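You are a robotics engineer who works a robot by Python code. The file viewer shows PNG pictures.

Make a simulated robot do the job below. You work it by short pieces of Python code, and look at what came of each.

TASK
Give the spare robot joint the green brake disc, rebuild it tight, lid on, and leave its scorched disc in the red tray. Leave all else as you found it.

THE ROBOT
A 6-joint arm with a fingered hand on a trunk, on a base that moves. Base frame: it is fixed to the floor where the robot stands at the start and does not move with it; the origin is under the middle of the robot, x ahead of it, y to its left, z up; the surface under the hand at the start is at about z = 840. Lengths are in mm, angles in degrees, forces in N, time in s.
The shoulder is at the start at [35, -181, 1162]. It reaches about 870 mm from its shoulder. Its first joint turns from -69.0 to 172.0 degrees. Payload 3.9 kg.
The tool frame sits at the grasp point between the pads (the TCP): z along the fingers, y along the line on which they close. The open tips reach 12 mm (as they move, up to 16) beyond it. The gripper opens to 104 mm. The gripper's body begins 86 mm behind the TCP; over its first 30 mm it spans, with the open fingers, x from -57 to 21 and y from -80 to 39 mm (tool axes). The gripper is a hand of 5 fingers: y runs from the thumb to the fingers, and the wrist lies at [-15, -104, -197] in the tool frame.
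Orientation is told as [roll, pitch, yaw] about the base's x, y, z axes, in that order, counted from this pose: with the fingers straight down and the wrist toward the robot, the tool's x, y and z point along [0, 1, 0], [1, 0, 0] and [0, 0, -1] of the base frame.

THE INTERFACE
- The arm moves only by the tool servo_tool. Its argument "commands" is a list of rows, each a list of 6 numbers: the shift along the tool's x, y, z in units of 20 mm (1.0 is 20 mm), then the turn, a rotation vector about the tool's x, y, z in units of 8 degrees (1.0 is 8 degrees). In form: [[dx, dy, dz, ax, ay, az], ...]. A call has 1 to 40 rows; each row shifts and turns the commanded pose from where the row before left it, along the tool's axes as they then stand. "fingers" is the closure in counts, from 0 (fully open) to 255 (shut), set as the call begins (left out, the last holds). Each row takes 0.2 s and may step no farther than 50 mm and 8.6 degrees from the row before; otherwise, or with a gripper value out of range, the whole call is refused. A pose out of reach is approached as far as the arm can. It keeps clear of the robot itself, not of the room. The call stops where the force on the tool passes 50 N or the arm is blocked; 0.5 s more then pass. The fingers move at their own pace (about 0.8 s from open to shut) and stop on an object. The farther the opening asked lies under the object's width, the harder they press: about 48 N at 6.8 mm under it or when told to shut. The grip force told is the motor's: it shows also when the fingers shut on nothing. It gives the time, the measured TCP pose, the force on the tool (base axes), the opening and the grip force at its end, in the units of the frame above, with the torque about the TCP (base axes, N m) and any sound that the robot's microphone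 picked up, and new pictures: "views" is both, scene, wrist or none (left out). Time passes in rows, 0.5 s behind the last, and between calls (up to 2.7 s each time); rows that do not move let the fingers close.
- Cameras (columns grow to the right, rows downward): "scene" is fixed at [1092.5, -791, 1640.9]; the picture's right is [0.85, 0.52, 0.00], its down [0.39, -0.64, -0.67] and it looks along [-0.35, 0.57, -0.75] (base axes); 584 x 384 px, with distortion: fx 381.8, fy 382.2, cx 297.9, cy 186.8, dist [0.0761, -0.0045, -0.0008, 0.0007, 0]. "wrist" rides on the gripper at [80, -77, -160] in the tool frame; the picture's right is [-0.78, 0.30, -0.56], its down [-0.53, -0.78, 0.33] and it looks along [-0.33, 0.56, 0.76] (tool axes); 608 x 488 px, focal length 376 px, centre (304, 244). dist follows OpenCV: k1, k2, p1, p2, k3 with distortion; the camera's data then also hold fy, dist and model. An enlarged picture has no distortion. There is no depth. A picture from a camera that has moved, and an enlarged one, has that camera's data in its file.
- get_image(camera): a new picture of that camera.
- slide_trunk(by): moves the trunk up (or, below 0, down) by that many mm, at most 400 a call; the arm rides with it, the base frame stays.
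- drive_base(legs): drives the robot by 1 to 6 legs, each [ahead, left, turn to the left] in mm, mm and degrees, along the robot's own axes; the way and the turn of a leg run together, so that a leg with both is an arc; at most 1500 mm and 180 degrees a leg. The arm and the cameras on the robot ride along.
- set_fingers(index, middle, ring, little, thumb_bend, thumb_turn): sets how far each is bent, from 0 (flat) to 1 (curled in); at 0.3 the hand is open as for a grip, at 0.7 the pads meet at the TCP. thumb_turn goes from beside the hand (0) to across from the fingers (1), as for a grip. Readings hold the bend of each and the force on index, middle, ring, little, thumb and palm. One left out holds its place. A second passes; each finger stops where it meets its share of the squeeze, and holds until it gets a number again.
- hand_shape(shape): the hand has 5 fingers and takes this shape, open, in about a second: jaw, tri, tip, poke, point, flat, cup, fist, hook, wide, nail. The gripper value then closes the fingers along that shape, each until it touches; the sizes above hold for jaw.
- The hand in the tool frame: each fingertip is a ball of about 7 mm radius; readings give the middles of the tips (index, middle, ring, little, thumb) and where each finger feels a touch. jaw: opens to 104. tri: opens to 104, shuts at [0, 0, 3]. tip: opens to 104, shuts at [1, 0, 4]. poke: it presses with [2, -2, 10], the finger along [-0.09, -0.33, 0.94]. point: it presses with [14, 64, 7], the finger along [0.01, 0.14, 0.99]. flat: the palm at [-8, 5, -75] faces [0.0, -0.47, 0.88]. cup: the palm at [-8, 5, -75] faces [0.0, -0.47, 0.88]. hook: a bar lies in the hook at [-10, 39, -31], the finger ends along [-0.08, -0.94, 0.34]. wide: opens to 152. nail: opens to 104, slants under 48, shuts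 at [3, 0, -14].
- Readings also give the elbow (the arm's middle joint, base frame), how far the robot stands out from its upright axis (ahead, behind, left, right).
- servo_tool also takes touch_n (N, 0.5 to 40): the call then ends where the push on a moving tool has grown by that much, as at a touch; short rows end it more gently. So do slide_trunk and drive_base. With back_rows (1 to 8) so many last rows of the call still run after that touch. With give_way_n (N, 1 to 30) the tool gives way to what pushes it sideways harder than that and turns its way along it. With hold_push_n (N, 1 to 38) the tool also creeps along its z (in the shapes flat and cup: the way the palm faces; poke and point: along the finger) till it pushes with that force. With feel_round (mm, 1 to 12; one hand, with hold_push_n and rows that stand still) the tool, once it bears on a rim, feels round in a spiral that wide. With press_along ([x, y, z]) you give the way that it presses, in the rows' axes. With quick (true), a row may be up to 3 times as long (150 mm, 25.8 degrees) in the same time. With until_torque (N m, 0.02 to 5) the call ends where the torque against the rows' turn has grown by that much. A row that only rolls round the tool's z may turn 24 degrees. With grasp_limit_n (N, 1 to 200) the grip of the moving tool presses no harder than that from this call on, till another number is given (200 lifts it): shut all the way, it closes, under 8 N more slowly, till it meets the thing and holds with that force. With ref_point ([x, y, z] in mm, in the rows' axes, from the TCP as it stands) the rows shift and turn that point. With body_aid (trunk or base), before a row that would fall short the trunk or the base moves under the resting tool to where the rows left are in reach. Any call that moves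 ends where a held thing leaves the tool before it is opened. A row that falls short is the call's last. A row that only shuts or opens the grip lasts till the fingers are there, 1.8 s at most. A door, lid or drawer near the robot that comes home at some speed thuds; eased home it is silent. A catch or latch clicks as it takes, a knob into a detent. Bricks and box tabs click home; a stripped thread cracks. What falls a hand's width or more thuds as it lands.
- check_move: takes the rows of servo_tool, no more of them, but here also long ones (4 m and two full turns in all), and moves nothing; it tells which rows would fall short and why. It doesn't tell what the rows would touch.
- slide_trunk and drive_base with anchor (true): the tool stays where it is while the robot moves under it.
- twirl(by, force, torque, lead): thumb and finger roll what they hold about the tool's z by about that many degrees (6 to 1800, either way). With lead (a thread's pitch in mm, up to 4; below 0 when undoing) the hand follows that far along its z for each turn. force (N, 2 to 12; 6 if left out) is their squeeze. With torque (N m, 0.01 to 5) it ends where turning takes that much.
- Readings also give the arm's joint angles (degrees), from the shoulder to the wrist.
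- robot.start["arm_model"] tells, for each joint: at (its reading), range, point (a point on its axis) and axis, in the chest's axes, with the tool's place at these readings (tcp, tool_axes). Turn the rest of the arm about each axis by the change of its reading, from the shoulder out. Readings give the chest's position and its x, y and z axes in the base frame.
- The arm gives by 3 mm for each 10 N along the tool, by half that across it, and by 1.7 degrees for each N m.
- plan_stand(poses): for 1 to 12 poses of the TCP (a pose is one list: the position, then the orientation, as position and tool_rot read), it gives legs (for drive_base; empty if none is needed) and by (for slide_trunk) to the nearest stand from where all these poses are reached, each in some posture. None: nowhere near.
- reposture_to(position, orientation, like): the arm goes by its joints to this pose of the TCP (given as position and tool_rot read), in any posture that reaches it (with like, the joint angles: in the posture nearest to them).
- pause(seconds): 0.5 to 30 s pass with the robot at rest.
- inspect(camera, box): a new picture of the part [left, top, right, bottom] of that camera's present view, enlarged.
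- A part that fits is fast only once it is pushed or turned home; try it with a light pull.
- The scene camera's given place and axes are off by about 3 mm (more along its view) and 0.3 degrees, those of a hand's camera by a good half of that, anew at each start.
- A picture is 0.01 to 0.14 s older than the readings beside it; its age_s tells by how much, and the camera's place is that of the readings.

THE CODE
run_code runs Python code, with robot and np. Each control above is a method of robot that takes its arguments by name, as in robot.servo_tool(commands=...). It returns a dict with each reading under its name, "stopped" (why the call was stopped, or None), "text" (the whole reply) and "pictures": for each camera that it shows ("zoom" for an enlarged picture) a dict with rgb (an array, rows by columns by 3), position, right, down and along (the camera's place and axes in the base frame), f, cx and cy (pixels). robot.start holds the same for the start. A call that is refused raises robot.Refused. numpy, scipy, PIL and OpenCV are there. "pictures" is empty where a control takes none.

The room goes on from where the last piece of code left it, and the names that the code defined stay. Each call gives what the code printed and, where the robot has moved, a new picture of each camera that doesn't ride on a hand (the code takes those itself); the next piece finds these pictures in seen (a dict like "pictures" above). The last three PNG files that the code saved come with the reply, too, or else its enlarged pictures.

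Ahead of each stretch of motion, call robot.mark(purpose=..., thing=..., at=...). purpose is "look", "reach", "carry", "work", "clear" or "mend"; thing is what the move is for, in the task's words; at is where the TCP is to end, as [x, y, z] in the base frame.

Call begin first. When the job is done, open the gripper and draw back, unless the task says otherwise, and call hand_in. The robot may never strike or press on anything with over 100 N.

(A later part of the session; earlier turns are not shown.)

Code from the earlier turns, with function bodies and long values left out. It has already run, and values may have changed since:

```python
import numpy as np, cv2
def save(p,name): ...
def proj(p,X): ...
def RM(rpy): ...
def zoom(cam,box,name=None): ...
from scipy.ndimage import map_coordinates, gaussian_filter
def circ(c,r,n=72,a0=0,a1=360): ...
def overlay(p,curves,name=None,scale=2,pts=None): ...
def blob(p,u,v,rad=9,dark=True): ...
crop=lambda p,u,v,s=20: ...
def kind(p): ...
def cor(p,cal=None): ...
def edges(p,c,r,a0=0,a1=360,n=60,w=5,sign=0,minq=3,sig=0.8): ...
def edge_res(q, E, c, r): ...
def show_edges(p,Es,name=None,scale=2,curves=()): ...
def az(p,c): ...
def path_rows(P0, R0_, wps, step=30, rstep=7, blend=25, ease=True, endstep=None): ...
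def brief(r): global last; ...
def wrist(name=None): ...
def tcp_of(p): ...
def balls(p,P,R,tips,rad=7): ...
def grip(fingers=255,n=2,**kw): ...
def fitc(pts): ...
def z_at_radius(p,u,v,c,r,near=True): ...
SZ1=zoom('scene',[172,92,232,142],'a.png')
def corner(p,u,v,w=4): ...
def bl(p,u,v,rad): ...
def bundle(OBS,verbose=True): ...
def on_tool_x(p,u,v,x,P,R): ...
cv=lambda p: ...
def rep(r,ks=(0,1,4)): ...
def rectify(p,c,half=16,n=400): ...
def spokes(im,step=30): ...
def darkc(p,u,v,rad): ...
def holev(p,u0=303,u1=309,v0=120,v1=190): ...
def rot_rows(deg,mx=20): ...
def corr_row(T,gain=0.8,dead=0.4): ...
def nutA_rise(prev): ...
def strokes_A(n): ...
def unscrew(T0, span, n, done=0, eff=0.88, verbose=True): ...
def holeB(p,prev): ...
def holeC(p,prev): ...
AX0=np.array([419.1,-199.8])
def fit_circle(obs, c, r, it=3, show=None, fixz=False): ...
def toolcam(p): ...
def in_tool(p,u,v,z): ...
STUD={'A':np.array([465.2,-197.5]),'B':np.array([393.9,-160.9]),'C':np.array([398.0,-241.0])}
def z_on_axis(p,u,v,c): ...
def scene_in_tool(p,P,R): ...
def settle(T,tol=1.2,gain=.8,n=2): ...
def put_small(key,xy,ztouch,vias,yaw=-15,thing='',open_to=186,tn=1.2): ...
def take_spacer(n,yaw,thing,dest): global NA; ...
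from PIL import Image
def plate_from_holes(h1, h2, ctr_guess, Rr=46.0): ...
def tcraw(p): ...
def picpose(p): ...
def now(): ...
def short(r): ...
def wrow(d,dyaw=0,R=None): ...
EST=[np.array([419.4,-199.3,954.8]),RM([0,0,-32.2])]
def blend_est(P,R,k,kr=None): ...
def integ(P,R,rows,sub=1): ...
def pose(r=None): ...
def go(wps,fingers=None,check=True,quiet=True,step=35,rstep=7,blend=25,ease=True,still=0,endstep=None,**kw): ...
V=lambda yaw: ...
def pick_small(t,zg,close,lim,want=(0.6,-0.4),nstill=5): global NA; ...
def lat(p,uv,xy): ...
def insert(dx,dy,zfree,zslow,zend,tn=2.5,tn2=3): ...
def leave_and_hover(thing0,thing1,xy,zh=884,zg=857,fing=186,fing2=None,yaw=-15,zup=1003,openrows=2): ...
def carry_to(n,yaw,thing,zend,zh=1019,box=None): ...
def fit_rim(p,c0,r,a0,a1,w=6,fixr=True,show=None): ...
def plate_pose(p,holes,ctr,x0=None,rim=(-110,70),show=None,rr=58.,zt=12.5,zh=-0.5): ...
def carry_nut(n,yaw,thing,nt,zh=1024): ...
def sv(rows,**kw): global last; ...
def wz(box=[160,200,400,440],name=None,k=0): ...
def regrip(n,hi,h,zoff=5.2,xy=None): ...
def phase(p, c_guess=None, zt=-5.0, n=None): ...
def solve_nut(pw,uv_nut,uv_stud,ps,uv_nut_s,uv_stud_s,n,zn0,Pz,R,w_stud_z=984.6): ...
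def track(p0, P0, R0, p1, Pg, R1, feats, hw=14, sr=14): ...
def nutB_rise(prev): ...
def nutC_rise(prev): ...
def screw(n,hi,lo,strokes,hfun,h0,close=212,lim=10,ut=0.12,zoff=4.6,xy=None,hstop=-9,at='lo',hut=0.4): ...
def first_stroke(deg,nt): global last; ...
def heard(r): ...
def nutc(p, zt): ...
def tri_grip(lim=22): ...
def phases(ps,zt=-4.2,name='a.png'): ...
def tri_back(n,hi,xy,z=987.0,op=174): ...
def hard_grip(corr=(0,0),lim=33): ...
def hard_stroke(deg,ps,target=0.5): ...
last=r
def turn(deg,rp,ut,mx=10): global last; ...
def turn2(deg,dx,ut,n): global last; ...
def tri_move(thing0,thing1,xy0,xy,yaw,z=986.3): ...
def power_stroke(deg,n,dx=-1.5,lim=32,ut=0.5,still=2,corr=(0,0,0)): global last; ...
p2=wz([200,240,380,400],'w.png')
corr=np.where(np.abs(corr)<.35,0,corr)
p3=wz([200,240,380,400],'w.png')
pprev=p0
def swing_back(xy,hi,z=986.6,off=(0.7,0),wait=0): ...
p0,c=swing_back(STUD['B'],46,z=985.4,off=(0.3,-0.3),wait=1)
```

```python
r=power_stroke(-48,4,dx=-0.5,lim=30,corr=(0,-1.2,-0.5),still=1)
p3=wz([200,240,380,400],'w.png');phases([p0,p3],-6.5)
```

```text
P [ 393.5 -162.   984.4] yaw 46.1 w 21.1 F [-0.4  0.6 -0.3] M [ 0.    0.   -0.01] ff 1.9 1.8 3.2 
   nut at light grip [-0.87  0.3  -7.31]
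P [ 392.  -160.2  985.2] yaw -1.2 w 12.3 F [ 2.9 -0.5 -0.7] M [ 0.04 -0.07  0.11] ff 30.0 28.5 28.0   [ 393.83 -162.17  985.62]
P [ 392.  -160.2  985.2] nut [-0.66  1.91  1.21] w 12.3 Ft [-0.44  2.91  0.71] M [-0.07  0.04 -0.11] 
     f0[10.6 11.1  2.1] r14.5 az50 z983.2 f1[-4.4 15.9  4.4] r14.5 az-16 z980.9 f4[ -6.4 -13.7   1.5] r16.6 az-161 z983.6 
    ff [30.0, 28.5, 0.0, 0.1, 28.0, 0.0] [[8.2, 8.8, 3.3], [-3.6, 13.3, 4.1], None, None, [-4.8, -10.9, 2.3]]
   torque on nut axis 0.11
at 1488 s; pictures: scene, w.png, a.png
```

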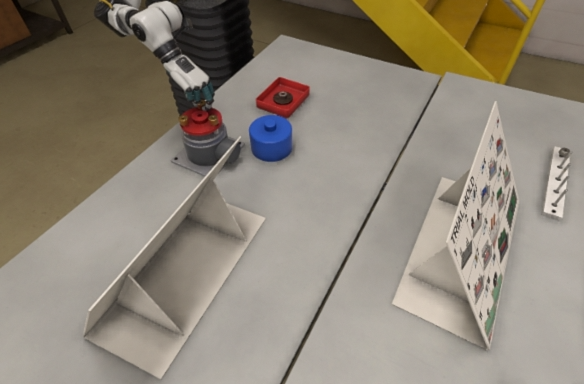

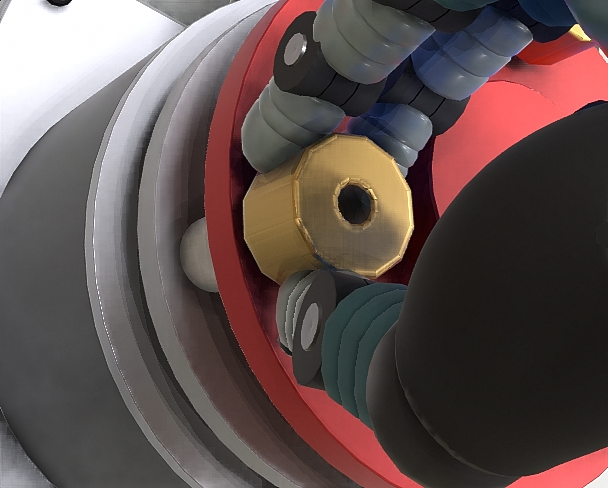

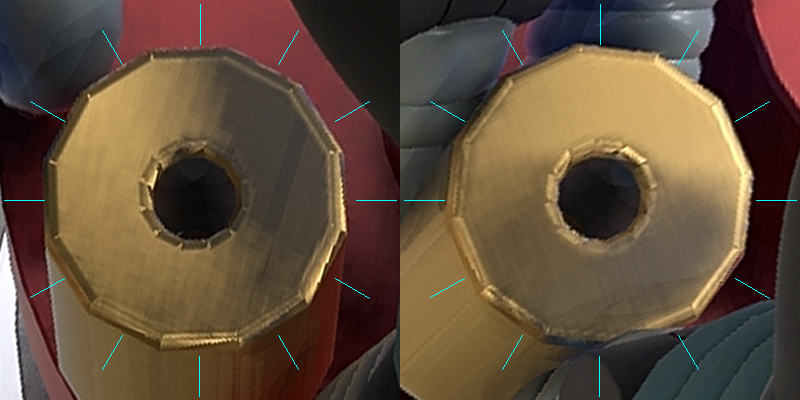

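```python
r=turn2(-20,0,0.39,2)
p4=wz([200,240,380,400],'w.png');phases([p3,p4],-6.5)
```

```text
P [ 390.7 -165.3  984.5] yaw -22.0 w 7.2 F [-0.9 -9.  -1.1] M [ 0.05 -0.09 -0.1 ] ff 14.9 15.9 22.5   [ 393.83 -162.17  985.62]
P [ 390.7 -165.3  984.5] nut [5.28 1.32 0.51] w 7.2 Ft [-8.68  2.54  1.09] M [-0.06  0.08  0.1 ] 
     f0[10.3 13.1  4.5] r12.8 az1 z980.0 f1[-7.8  6.6  1.5] r14.1 az-90 z983.0 f4[-2.1 -9.   0.6] r12.7 az-166 z983.9 
    ff [14.9, 15.9, 0.1, 0.0, 22.5, 0.0] [[10.0, 12.0, 4.3], [-4.6, 8.6, 6.0], None, None, [-2.7, -6.9, -0.6]]
   torque on nut axis -0.08
at 1489 s; pictures: scene, w.png, a.png
```

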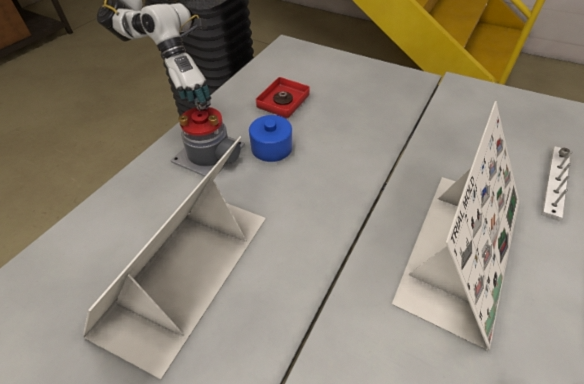

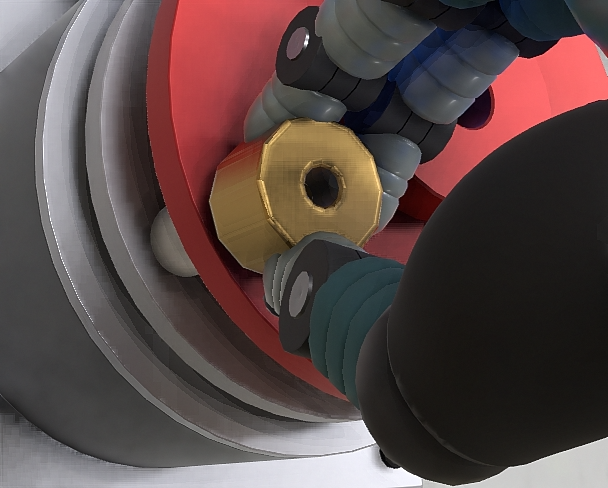

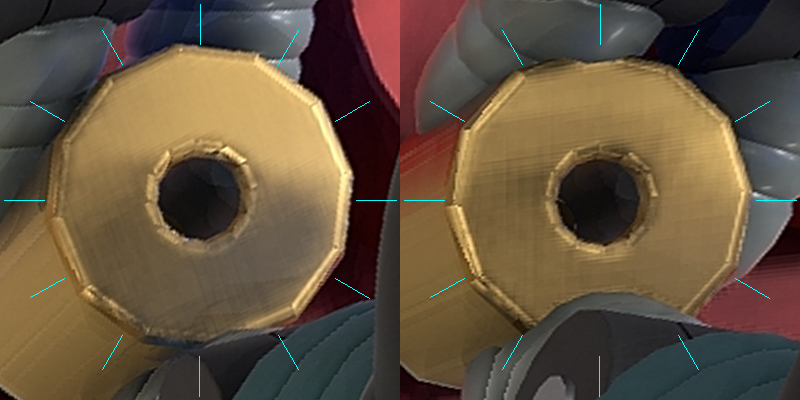

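```python
robot.mark(purpose='mend',thing='second brass nut',at=[393.9,-160.9,986])
R=EST[1];yest=np.degrees(np.arctan2(R[1,1],R[0,1]))
T=np.r_[393.8,-160.7,986.0]-RM(V(46))@np.array([0.2,0.3,0]);e=T-EST[0]
r=sv([[0]*6,wrow([0,0,5],0,R),wrow(e+[0,0,3],8,R),[0,0,0,0,0,-14/8]],fingers=192);print(short(r),EST[0])
yest=np.degrees(np.arctan2(EST[1][1,1],EST[1][0,1]))
rows=rot_rows(46-yest-16,15)+[[0,0,4/20,0,0,-1]]*2+[[0]*6]
r=sv(rows,fingers=174);print(short(r),EST[0])
p0=wz([200,240,380,400],'w.png');zz=(picpose(p0)[0][2]+r['position'][2]+EST[0][2])/3;c=nutc(p0,zz-992.2);print('nut',c);phases([p4,p0],-6);print('rise',nutB_rise(-0.2)[0])
```

```text
P [ 393.5 -162.7  994.7] yaw 0.0 w 24.9 F [-0.9  0.3 -0.5] M [-0.04  0.03 -0.01] ff 0.0 0.0 0.0  [ 393.71 -161.22  994.07]
P [ 393.4 -161.3  985.6] yaw 46.1 w 31.0 F [-0.2  0.  -0.2] M [-0.01 -0.02  0.  ] ff 0.1 0.1 0.0  [ 393.67 -161.23  986.02]
nut [-1.55 -0.18 -6.91]
rise -0.21912924168562817
at 1494 s; pictures: scene, w.png, a.png
```

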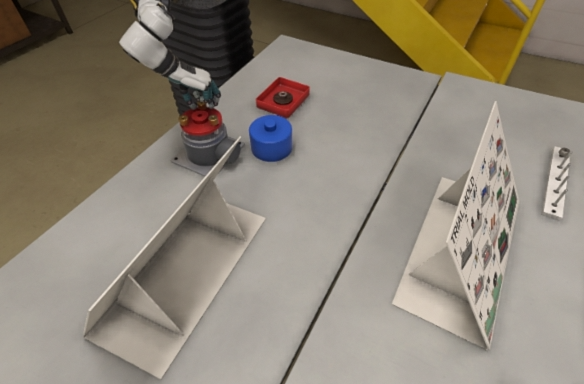

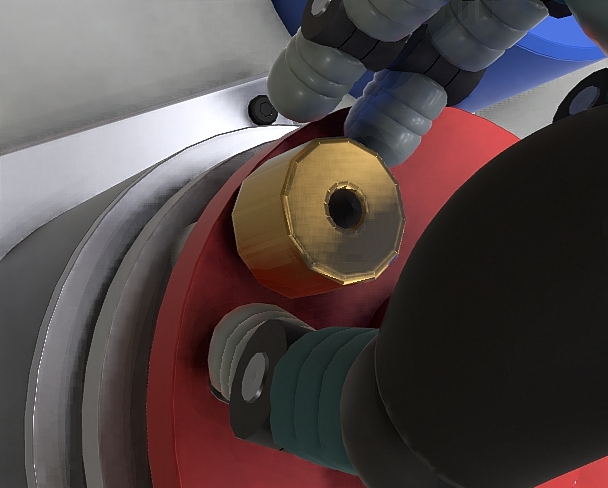

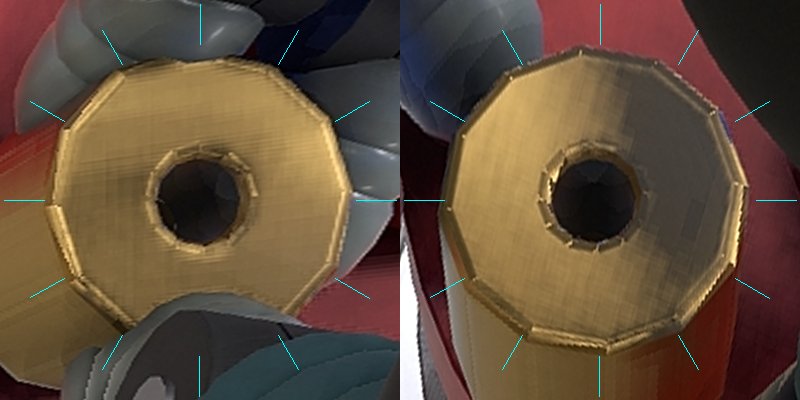

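```python
robot.mark(purpose='work',thing='second brass nut',at=[393.9,-160.9,986])
r=sv([[-0.9/20,0,0,0,0,0]]+[[0]*6]*2,fingers=212,grasp_limit_n=8);print(short(r));rep(r)
p=wz([200,240,380,400]);c=nutc(p,r['position'][2]*.6+EST[0][2]*.4-992.2);print(c)
if -1.2<c[0]<1.6:
    P,R=pose();rows=[[0]*6]*2+rot_rows(-24,12)
    r=sv(rows,fingers=255,grasp_limit_n=27,until_torque=0.45);print(short(r));rep(r)
p2=wz([200,240,380,400],'w.png');phases([p0,p2],-6.5);print(nutc(p2,-6.5))
```

```text
P [ 393.6 -163.   986.1] yaw 46.1 w 20.6 F [-0.8 -0.3  0.8] M [0.01 0.02 0.01] ff 2.4 1.6 5.2 
P [ 393.6 -163.   986.1] nut [1.24 1.72 2.1 ] w 20.6 Ft [ 0.75 -1.1  -0.1 ] M [ 0.01  0.02 -0.01] 
     f0[ 8.6 14.4  4.4] r14.7 az76 z981.7 f1[-9.6 15.7  2.7] r17.7 az8 z983.4 f4[  0.  -17.5   3.1] r19.3 az-130 z983.0 
    ff [2.4, 1.6, 0.0, 0.1, 5.2, 0.0] [[6.2, 11.6, 4.7], [-7.7, 9.6, 2.4], None, None, [-0.6, -11.7, 2.7]]
[-0.43  0.9  -6.13]
P [ 391.6 -160.8  985.7] yaw 22.3 w 15.6 F [-2.8  1.3  0.4] M [0.03 0.   0.14] ff 13.2 10.1 18.9 
P [ 391.6 -160.8  985.7] nut [-0.97  2.09  1.7 ] w 15.6 Ft [ 2.27 -2.1  -0.4 ] M [-0.01  0.03 -0.14] 
     f0[10.1 13.8  2.5] r16.1 az66 z983.2 f1[-9.6 15.7  2.7] r16.1 az-10 z983.0 f4[ -5.3 -15.    1.9] r17.6 az-143 z983.8 
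    ff [13.2, 10.1, 0.1, 0.0, 18.9, 0.0] [[6.6, 10.4, 3.7], [-5.9, 13.6, 3.4], None, None, [-3.7, -10.4, 1.6]]
[-2.18  1.77 -6.5 ]
at 1497 s; pictures: scene, w.png, a.png
```

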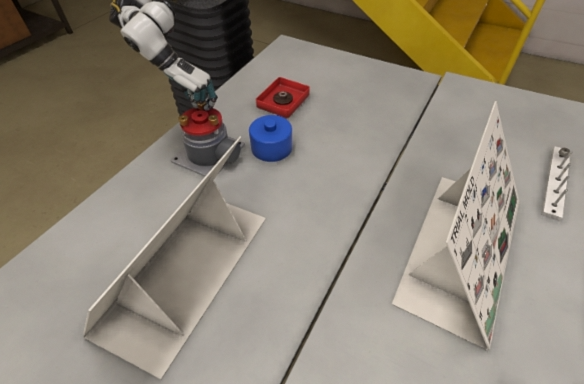

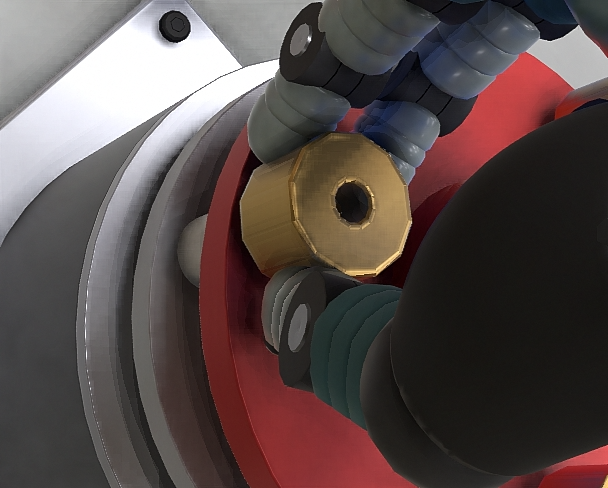

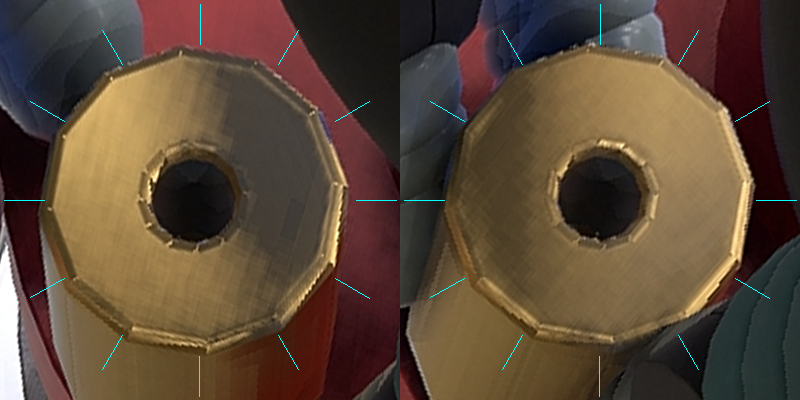

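```python
r=turn2(-22,2.0,0.36,2)
p3=wz([200,240,380,400],'w.png');phases([p2,p3],-6.5);print(nutc(p3,-6.5))
```

```text
P [ 392.1 -156.4  984.7] yaw 0.5 w 15.0 F [-2.6  3.4 -0.9] M [ 0.   -0.07  0.39] ff 21.0 13.8 27.4   [ 393.41 -159.94  986.  ]
P [ 392.1 -156.4  984.7] nut [-4.52  1.76  0.7 ] w 15.0 Ft [ 3.42 -2.58  0.89] M [-0.07  0.   -0.39] 
     f0[9.1 9.8 3.6] r15.8 az60 z981.2 f1[-8.4 17.   3.3] r15.7 az-14 z981.5 f4[ -8.7 -14.4   0.8] r16.7 az-165 z983.8 
    ff [21.0, 13.8, 0.1, 0.0, 27.4, 0.0] [[4.9, 9.3, 2.2], [-7.9, 13.1, 2.7], None, None, [-7.2, -10.1, 0.2]]
   torque on nut axis 0.40
[-5.27  2.12 -6.5 ]
at 1498 s; pictures: scene, w.png, a.png
```

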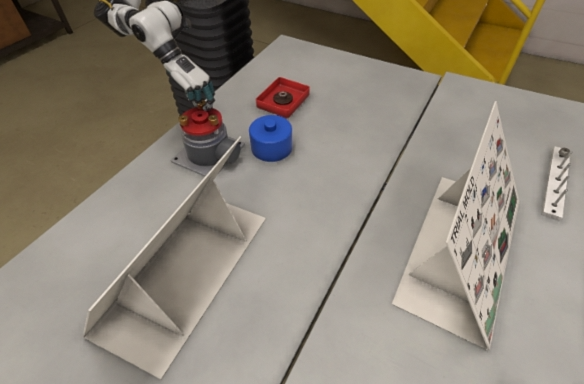

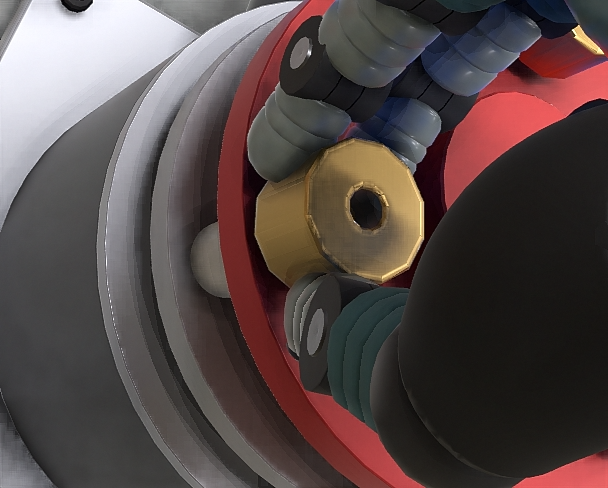

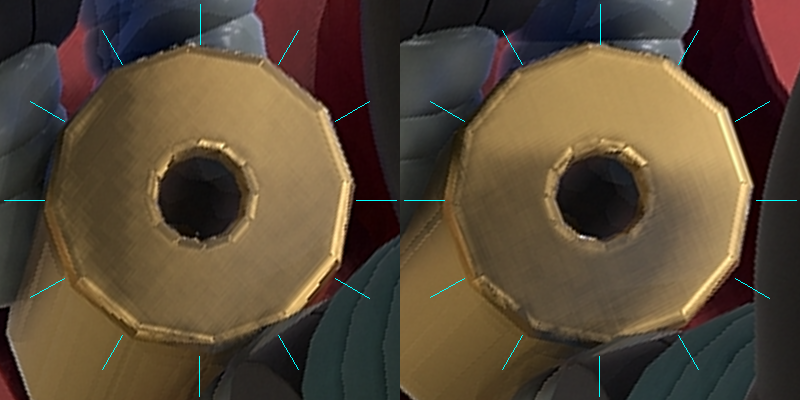

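```python
r=turn2(-14,0.6,0.12,2)
p4=wz([200,240,380,400],'w.png');phases([p3,p4],-6.5)
```

```text
P [ 399.4 -157.6  985.6] yaw -13.7 w 12.0 F [11.5 -0.4 -1.6] M [ 0.06 -0.01  0.14] ff 0.1 9.8 0.0   [ 393.45 -159.35  986.  ]
P [ 399.4 -157.6  985.6] nut [-4.52 -4.58  1.54] w 12.0 Ft [ 2.33 11.25  1.71] M [ 0.01  0.06 -0.14] 
     f0[6.1 9.5 1.9] r17.6 az23 z983.8 f1[-10.1  11.5   1.3] r17.0 az-33 z984.3 f4[15.1  8.6 -5.5] r23.6 az42 z991.3 
    ff [0.1, 9.8, 0.1, 0.0, 0.0, 0.0] [None, [-9.3, 6.9, 2.3], None, None, None]
   torque on nut axis 0.10
at 1500 s; pictures: scene, w.png, a.png
```

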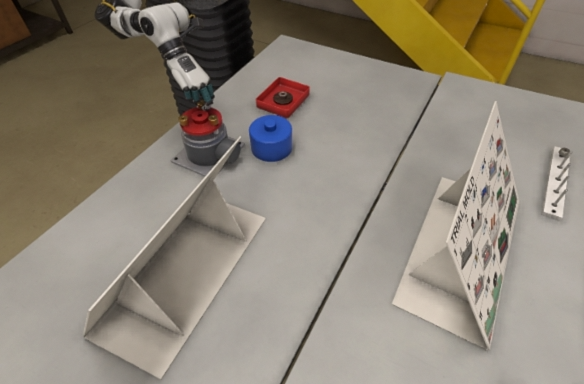

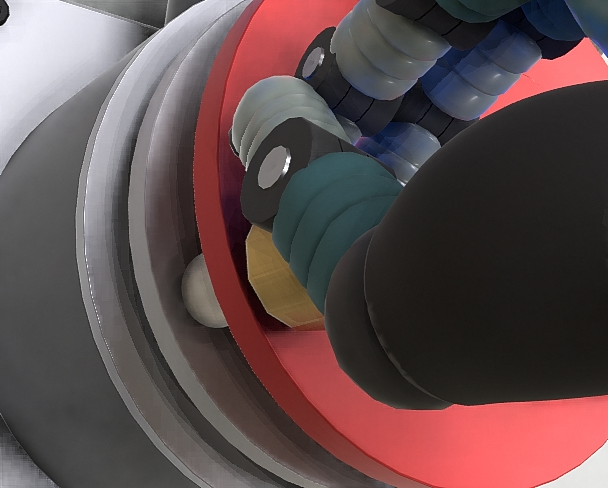

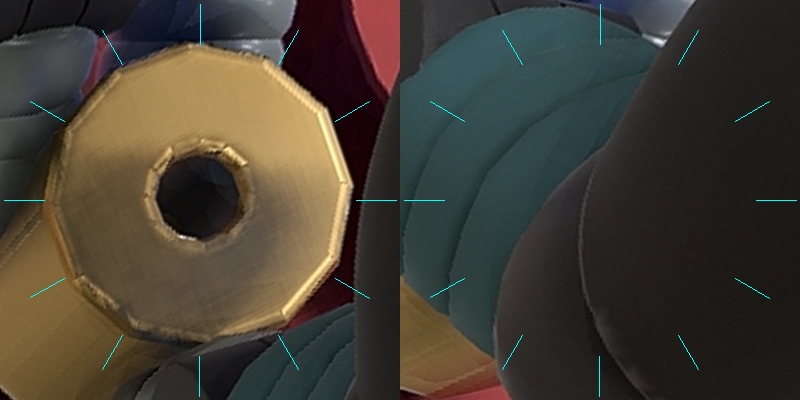

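```python
robot.mark(purpose='mend',thing='second brass nut',at=[398,-158,1012])
R=EST[1];e=np.array([399.6,-157.6,986])-EST[0]
r=sv([wrow(e*0.6,0,R),wrow(e*0.4+[0,0,4],0,R),wrow([0,0,10],0,R),wrow([0,0,12],0,R)]);print(short(r),EST[0])
r=sv([[0,0,-6/20,0,0,0],[0]*6,[0]*6],fingers=150);print(short(r),EST[0])
p5=wz([160,200,400,440],'w.png');ZS=zoom('scene',[172,90,236,138],'a.png')
```

```text
P [ 400.2 -159.6  987.7] yaw -14.0 w 3.5 F [13.3 -9.8 -2.4] M [-0.1  -0.08 -0.05] ff 0.0 13.7 0.0 stopped in row 1: the held thing left the tool; the commande [ 398.77 -158.05  988.33]
P [ 397.6 -157.5  992.4] yaw -13.9 w 43.6 F [-0.7  0.1  0.9] M [ 0.01 -0.01  0.  ] ff 0.0 0.0 0.0  [ 398.64 -157.99  994.14]
at 1502 s; pictures: scene, w.png, a.png
```

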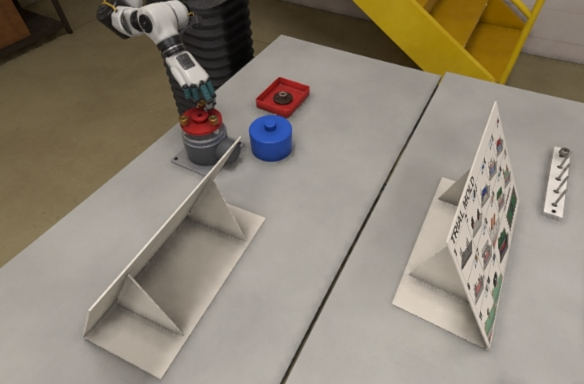

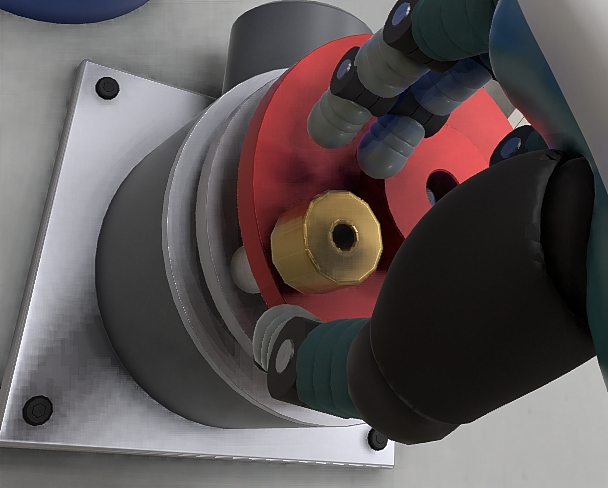

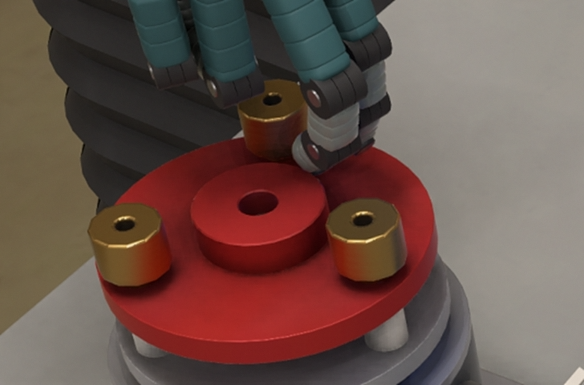

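```python
p5=wz([200,240,380,400])
def facet(p,zt):
    c=nutc(p,zt);tc=toolcam(p);Pp,Rp=picpose(p)
    im=gaussian_filter(p['rgb'].astype(float),(1,1,0))
    a=np.radians(np.arange(0,360,1.));rr=np.arange(10.2,13.2,0.05)
    best=[]
    W=np.stack([np.outer(np.cos(a),rr),np.outer(np.sin(a),rr),np.zeros((360,len(rr)))],-1).reshape(-1,3)@Rp+c
    uv=proj(tc,W);v=np.stack([map_coordinates(im[...,k],[uv[:,1],uv[:,0]],order=1) for k in range(3)],-1).reshape(360,len(rr),3)
    return v
Image.fromarray(np.hstack([phase(p0,nutc(p0,-6.8)),phase(p3,nutc(p3,-7)),phase(p5,in_tool(p5,*(np.array([343.5,236])-[304,244])*1.5+[304,244]+np.array([0,0]),0.5) if False else nutc(p5,0.5))])).save('a.png');save(p5,'w.png')
```

```text
at 1502 s; pictures: a.png, w.png
```

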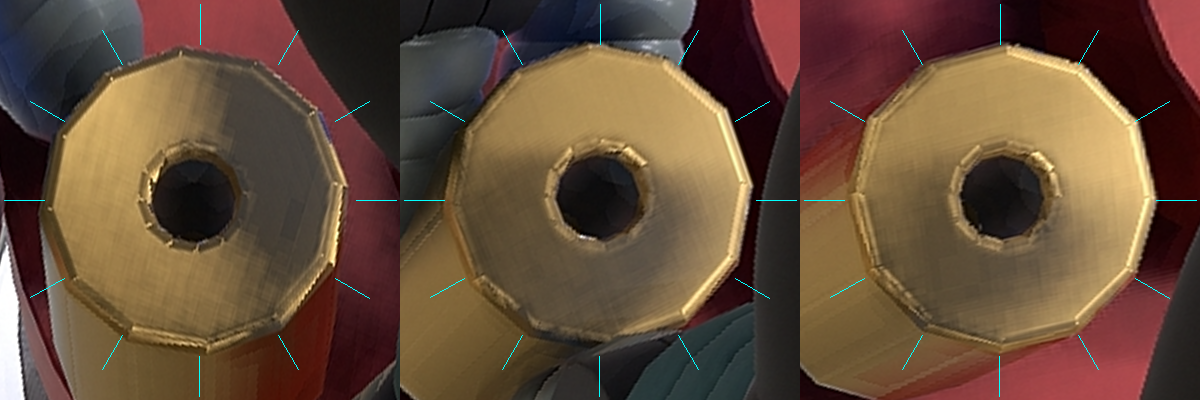

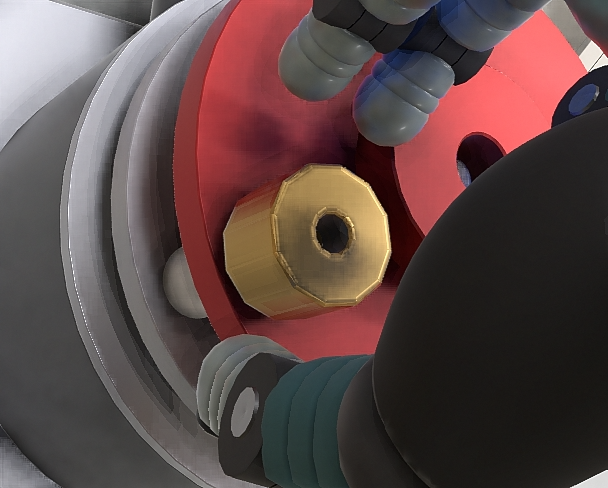

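```python
robot.mark(purpose='work',thing='second brass nut',at=[393.9,-160.9,986])
T=np.r_[393.8,-160.7,986.0]-RM(V(46))@np.array([0.9,0.3,0])
r=go([([T[0],T[1],995],V(16)),([T[0],T[1],986],V(46))],fingers=172,ease=False,rstep=8,still=1,blend=3)
p0=wz([200,240,380,400],'w.png');zz=(picpose(p0)[0][2]+r['position'][2]+EST[0][2])/3;c=nutc(p0,zz-992.2);print('nut',c)
corr=np.clip([(c[0]+0.2)*.5,(c[1]-0.4)*.4,0],-1.5,1.5);corr=np.where(np.abs(corr)<.3,0,corr)
r=sv([[corr[0]/20,corr[1]/20,0,0,0,0]]+[[0]*6]*2,fingers=212,grasp_limit_n=8);print(short(r))
p=wz([200,240,380,400]);c=nutc(p,r['position'][2]*.6+EST[0][2]*.4-992.2);print(c,EST[0])
if -1.4<c[0]<1.2:
    r=sv([[0]*6]*2+rot_rows(-24,12),fingers=255,grasp_limit_n=29,until_torque=0.45);print(short(r));rep(r)
    if not r['stopped'] and r['finger forces'][4]>12:
        r=turn2(-27,1.6,0.52-r['moment'][2],4)
p3=wz([200,240,380,400],'w.png');phases([p0,p3],-6.5);print(nutc(p3,-6.5))
```

```text
P [ 391.7 -162.4  983.4] yaw 46.2 w 33.2 F [ 0.4  0.7 -0.2] M [ 0.    0.   -0.01] ff 0.1 0.0 0.1  | est [ 393.99 -161.63  985.74]
nut [-2.03  0.26 -7.78]
P [ 393.5 -162.5  984.1] yaw 46.2 w 19.2 F [-1.1 -2.9  0.3] M [-0.04 -0.01 -0.01] ff 2.1 3.0 7.0 
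[-0.19  0.07 -7.51] [ 394.53 -162.29  985.58]
P [ 391.4 -158.1  985.8] yaw 22.4 w 15.6 F [-3.9  2.9  0.6] M [ 0.01 -0.02  0.16] ff 12.8 16.3 26.1 
P [ 391.4 -158.1  985.8] nut [-3.55  1.23  1.79] w 15.6 Ft [ 4.17 -2.5  -0.6 ] M [-0.02  0.   -0.16] 
     f0[ 8.  11.9  3.4] r15.7 az70 z982.5 f1[-7.5 17.3  3.1] r16.6 az9 z982.8 f4[ -4.5 -13.8   2. ] r15.1 az-154 z983.7 
    ff [12.8, 16.3, 0.0, 0.0, 26.1, 0.0] [[5.1, 8.4, 2.7], [-7.4, 12.6, 2.7], None, None, [-5.9, -10.3, 1.4]]
P [ 391.2 -159.6  985.3] yaw -4.4 w 14.1 F [-7.  -5.5  1.4] M [0.2  0.22 0.21] ff 8.6 10.0 17.2   [ 393.89 -160.32  985.6 ]
P [ 391.2 -159.6  985.3] nut [-1.09  2.78  1.32] w 14.1 Ft [-6.02 -6.54 -1.48] M [ 0.24  0.18 -0.21] 
     f0[ 9.5 11.7  2. ] r13.9 az45 z983.4 f1[-13.5  13.4   2.5] r16.3 az-54 z982.9 f4[ -1.1 -10.3   1.3] r13.1 az176 z983.9 
    ff [8.6, 10.0, 0.0, 0.1, 17.2, 0.0] [[8.7, 10.7, 3.2], [-11.5, 11.6, 5.1], None, None, [-1.0, -8.4, 0.7]]
   torque on nut axis 0.23
[-4.86  3.24 -6.5 ]
at 1510 s; pictures: scene, w.png, a.png
```

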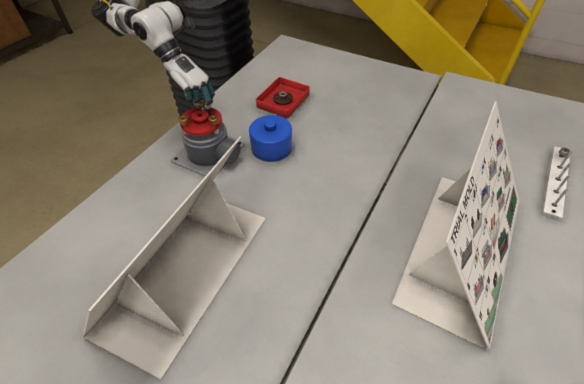

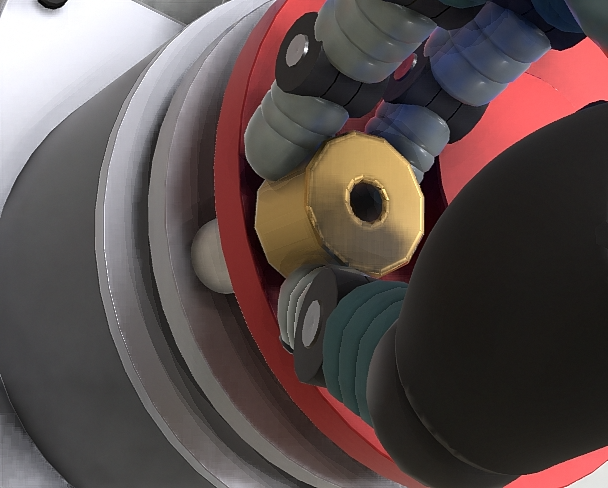

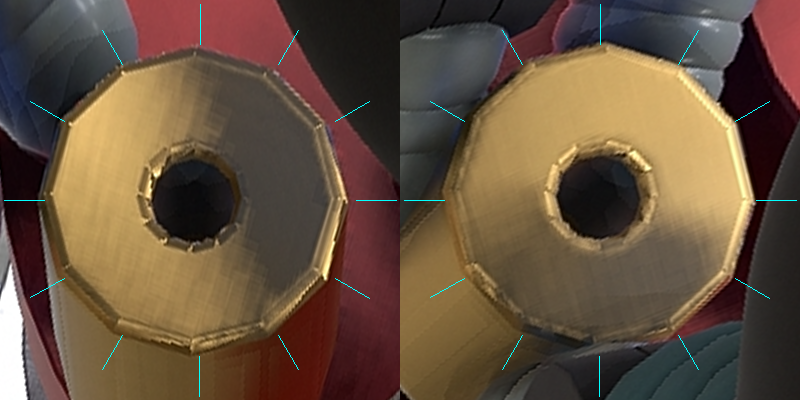

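```python
robot.mark(purpose='clear',thing='second brass nut',at=[394,-161,1015])
R=EST[1]
r=sv([[0]*6,wrow([0,0,5],0,R),wrow([0,0,10],0,R),wrow([0,0,14],0,R)],fingers=190);print(short(r),EST[0])
if not r['stopped']:
    robot.mark(purpose='reach',thing='blue lid',at=[566.8,-75.5,929])
    r=go([([410,-150,1024],V(-6)),([520,-98,1015],V(-13)),([566.8,-75.5,985],V(-15)),([566.8,-75.5,958],None)],fingers=130,blend=25,still=1)
    Z1=wz([130,180,400,450],'w.png');print(picpose(Z1)[0])
ZS=zoom('scene',[172,90,236,138],'a.png');ZNUTS=ZS
```

```text
P [ 392.5 -159.5 1016.2] yaw -4.6 w 25.7 F [-0.6  0.7  0.8] M [0.02 0.   0.03] ff 0.0 0.0 0.0  [ 393.75 -160.24 1014.76]
P [566.5 -74.9 957.8] yaw -14.8 w 48.9 F [-0.7  0.3  0. ] M [0.   0.   0.01] ff 0.0 0.1 0.1  | est [566.77 -75.44 957.98]
[566.42 -74.71 957.29]
at 1516 s; pictures: scene, w.png, a.png
```

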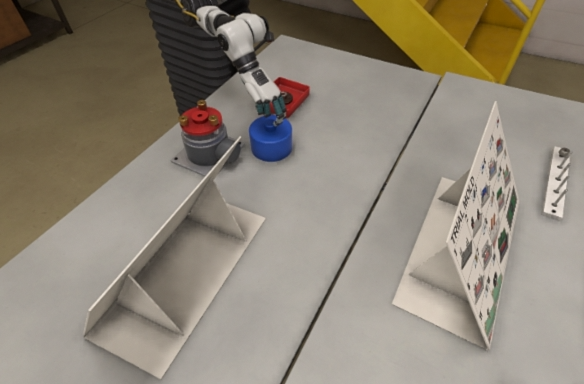

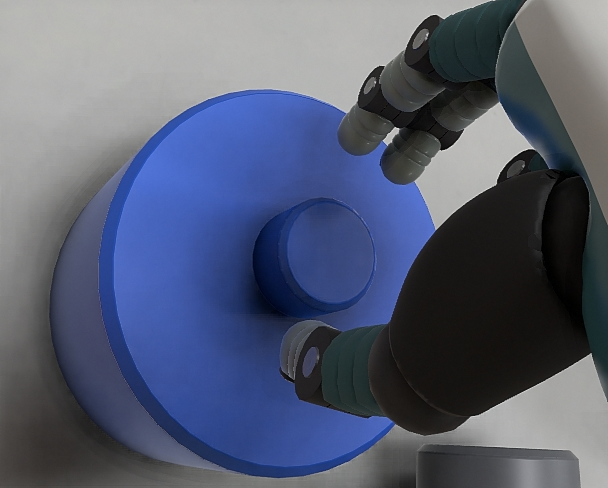

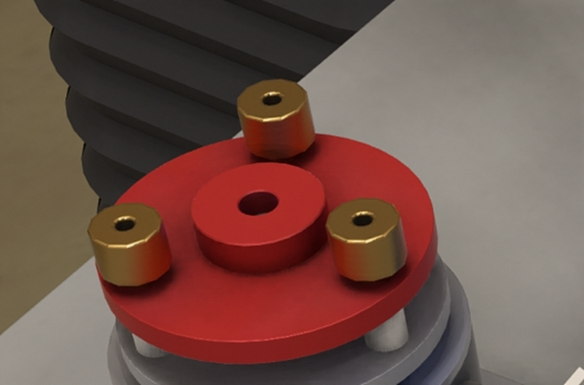

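```python
c=[]
for k,v in list(globals().items()):
    if isinstance(v,dict) and 'rgb' in v and 'position' in v and abs(v['position'][0]-1092.5)<5:
        uv=proj(cor(v),np.array([[419,-200,985.]]))[0]
        if v['f']>1200 and 0<uv[0]<584 and 0<uv[1]<384: c.append((k,v))
print([(k,int(v['f'])) for k,v in c])
ims=[]
for k,v in c[:40]:
    im=cv2.resize(v['rgb'],(292,192));cv2.putText(im,k,(4,16),0,.55,(255,255,0),2);ims.append(im)
while len(ims)%5: ims.append(np.zeros_like(ims[0]))
Image.fromarray(np.vstack([np.hstack(ims[i:i+5]) for i in range(0,len(ims),5)])).save('a.png')
```

```text
[('Z0', 1234), ('ZS', 3081), ('Z7', 1234), ('SZ1', 2955), ('SZ8', 1856), ('SZ9', 3287), ('SZ10', 3287), ('SZ11', 3287), ('s_', 6038), ('SZ13', 4222), ('SZ14', 4222), ('SZ15', 4213), ('SZ16', 4213), ('SZb', 6038), ('SZ17', 4213), ('SZa', 3287), ('SZ0', 6038), ('SZe', 5103), ('SZp', 2955), ('SZB', 2965), ('SZC', 2960), ('SC0', 6038), ('SC1', 6038), ('SC2', 6038), ('SZR', 2126), ('SS', 2955), ('ZJ', 3081), ('ZRED', 3081), ('ZS2', 5473), ('ZNUTS', 3081)]
at 1516 s; pictures: a.png
```

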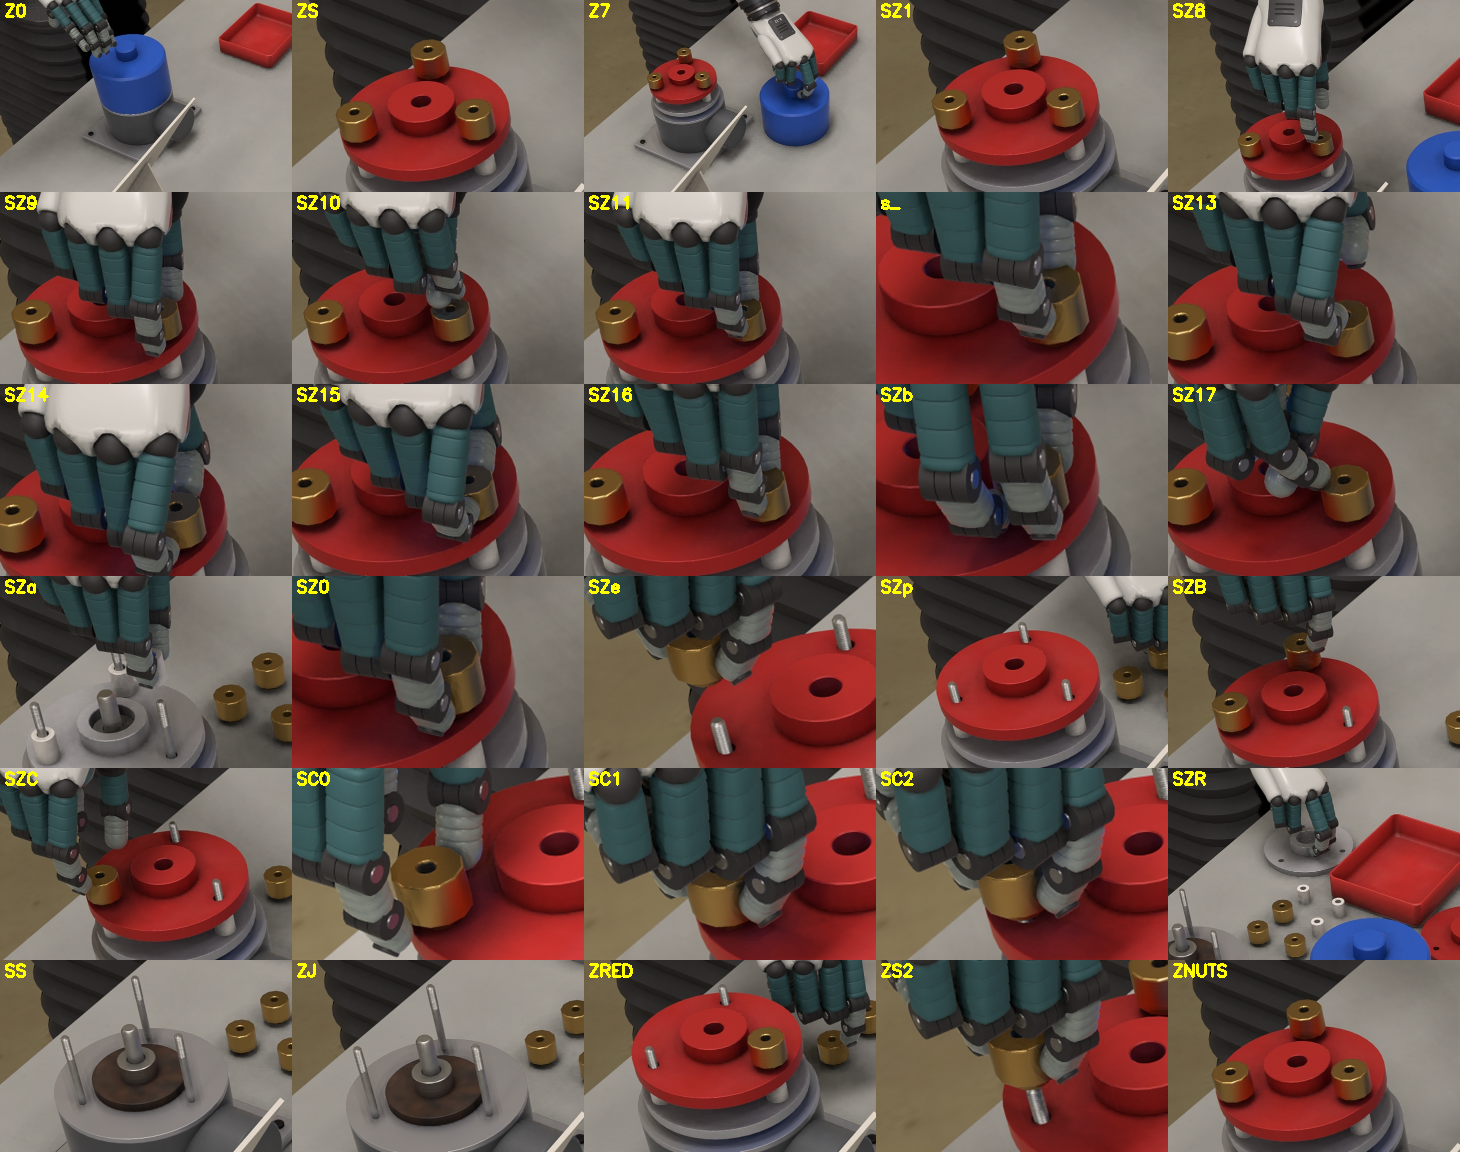

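```python
def warp_to(src,dst):
    H,W=dst['rgb'].shape[:2];u,v=np.meshgrid(np.arange(W),np.arange(H))
    d=(u[...,None]-dst['cx']+.5)/dst['f']*np.array(dst['right'])+(v[...,None]-dst['cy']+.5)/dst['f']*np.array(dst['down'])+np.array(dst['along'])
    z=d@np.array(src['along']);uu=d@np.array(src['right'])/z*src['f']+src['cx']-.5;vv=d@np.array(src['down'])/z*src['f']+src['cy']-.5
    return cv2.remap(src['rgb'],uu.astype(np.float32),vv.astype(np.float32),cv2.INTER_CUBIC)
A0=warp_to(SZ1,ZNUTS);A1=ZNUTS['rgb']
Image.fromarray(np.hstack([A0,A1])).save('a.png')
def shift(a,b,uv,hw,hh):
    u,v=[int(round(x)) for x in uv];g=lambda im:cv2.GaussianBlur(im[...,0].astype(np.float32),(0,0),1)
    t=cv2.resize(g(a)[v-hh:v+hh,u-hw:u+hw],None,fx=10,fy=10,interpolation=cv2.INTER_CUBIC);s=cv2.resize(g(b)[v-hh-4:v+hh+4,u-hw-4:u+hw+4],None,fx=10,fy=10,interpolation=cv2.INTER_CUBIC)
    m=cv2.matchTemplate(s,t,cv2.TM_CCOEFF_NORMED);i,j=np.unravel_index(m.argmax(),m.shape);return round(j/10-4,1),round(i/10-4,1),round(float(m.max()),3)
ppm=np.linalg.norm(np.diff(proj(cor(ZNUTS),np.array([[419,-200,992.],[419,-200,993.]])),axis=0));print('px/mm',ppm)
for n,uv in dict(A=(363,220),B=(272,99),C=(124,224),hub=(258,202)).items():
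    print(n,shift(A0,A1,uv,16,11),shift(A0,A1,(uv[0],uv[1]+4),34,24))
print('body',shift(A0,A1,(460,320),14,30),'trunk/table edge',shift(A0,A1,(50,290),30,20))
```

```text
px/mm 2.439279172917235
A (np.float64(0.4), np.float64(0.3), 0.994) (np.float64(0.5), np.float64(0.3), 0.973)
B (np.float64(0.7), np.float64(0.4), 0.996) (np.float64(0.2), np.float64(0.5), 0.985)
C (np.float64(0.4), np.float64(0.3), 0.993) (np.float64(0.6), np.float64(0.3), 0.975)
hub (np.float64(0.0), np.float64(1.9), 0.996) (np.float64(0.1), np.float64(1.9), 0.999)
body (np.float64(0.8), np.float64(1.4), 0.995) trunk/table edge (np.float64(0.1), np.float64(0.3), 1.0)
at 1516 s; pictures: a.png
```

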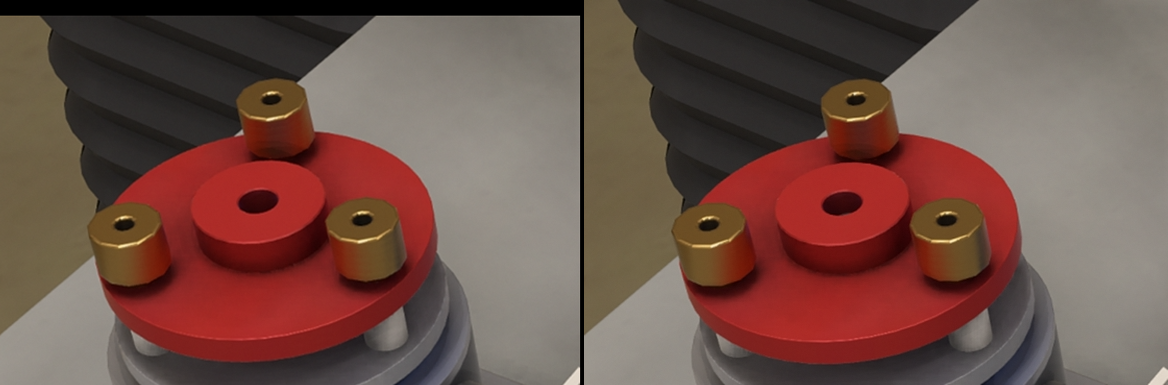

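```python
P,R=pose()
t=in_tool(Z1,331,251,957.6-935.4);print(t,P+R@t)
r=pick_small(t,929.6,178,7,want=(-0.3,-0.3),nstill=4)
if r and r['finger forces'][4]>1 and np.linalg.norm(r['ft_force'])<8:
    r=sv([[0]*6]*2,fingers=200,grasp_limit_n=20);print(short(r))
NA=np.r_[(P+R@t)[:2],925.];rep(last)
LG=wz([100,160,420,480],'w.png');print(picpose(LG)[0],EST[0])
```

```text
[-4.41  1.75 22.2 ] [567.35 -80.14 935.78]
P [567.6 -82.2 928.6] yaw -14.8 w 48.9 F [0.2 0.4 0.7] M [ 0.    0.02 -0.02] ff 0.0 0.0 0.3  | est [567.68 -80.16 929.5 ]
P [567.7 -81.9 928.5] yaw -14.8 w 31.8 F [0.8 0.7 0.5] M [ 0.01 -0.02  0.01] ff 2.0 1.6 3.3  [9.4, 23.6, 3.8] [0.0, -23.1, 3.8] [[8.2, 17.4, 3.5], [-6.1, 17.4, 3.2], None, None, [1.1, -17.8, 2.4]]
P [567.5 -82.  928.3] yaw -14.8 w 28.7 F [-0.5 -0.4  0. ] M [ 0.02 -0.02  0.02] ff 9.5 7.6 17.5 
P [567.5 -82.  928.3] nut [ 1.76 -0.65  3.3 ] w 28.7 Ft [-0.3  -0.15  0.17] M [-0.01  0.02 -0.02] 
     f0[ 9.4 23.6  3.8] r25.4 az3 z924.7 f1[-9.5 21.2  3.1] r24.6 az-42 z925.3 f4[ -0.4 -21.6   3.2] r21.1 az171 z924.9 
    ff [9.5, 7.6, 0.0, 0.1, 17.5, 0.0] [[8.0, 19.2, 4.2], [-6.8, 17.0, 3.3], None, None, [0.3, -16.0, 3.5]]
[568.64 -80.2  927.88] [567.67 -80.5  929.29]
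at 1520 s; pictures: scene, w.png
```

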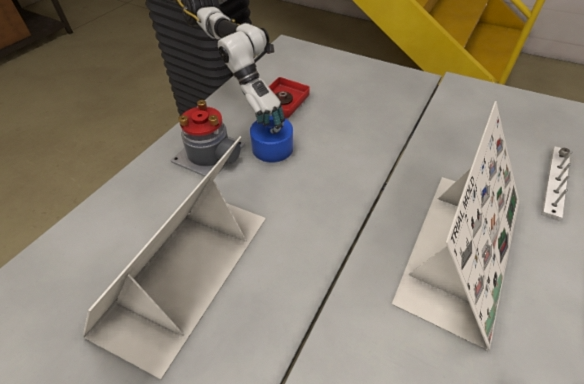

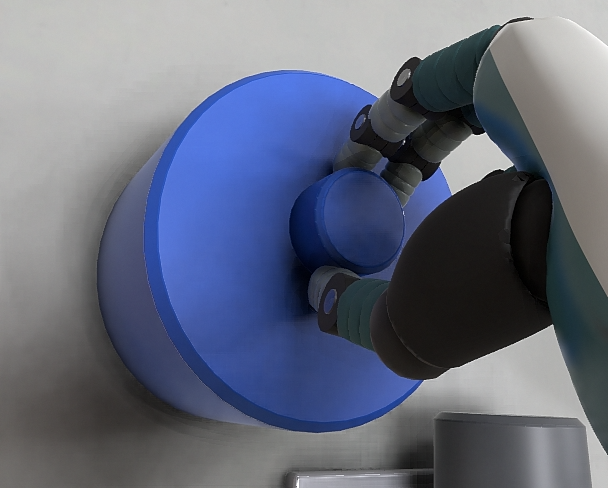

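```python
kt=in_tool(LG,364,215,928.4-935.4);print('knob',kt)
xb=fit_rim(LG,[kt[0],kt[1],928.4-840],63,-85,0,8,False);print('bottom',xb)
T=np.r_[AX0[:2],0]-RM(V(-15))@np.r_[kt[:2],0]
robot.mark(purpose='carry',thing='blue lid',at=[float(T[0]),float(T[1]),1014])
P,R=pose()
r=go([([P[0],P[1],1040],None),([540,-102,1100],V(-15)),([T[0]+2,T[1]+2,1104],None),([T[0],T[1],1090],None)],blend=30,still=1)
LH=wz([60,160,420,488],'w.png');print(picpose(LH)[0]);ZS=zoom('scene',[156,70,252,166],'a.png')
```

```text
knob [ 2.22  2.36 -7.  ]
bottom (array([ 2.81,  0.58, 62.47]), np.float64(0.19864948388589473), 50)
P [ 415.7 -201.8 1089.8] yaw -14.9 w 28.1 F [ 0.2  0.3 -1.7] M [ 0.02 -0.03  0.02] ff 9.2 7.9 17.4  | est [ 416.19 -201.38 1089.98]
[ 413.92 -202.49 1090.76]
at 1523 s; pictures: scene, w.png, a.png
```

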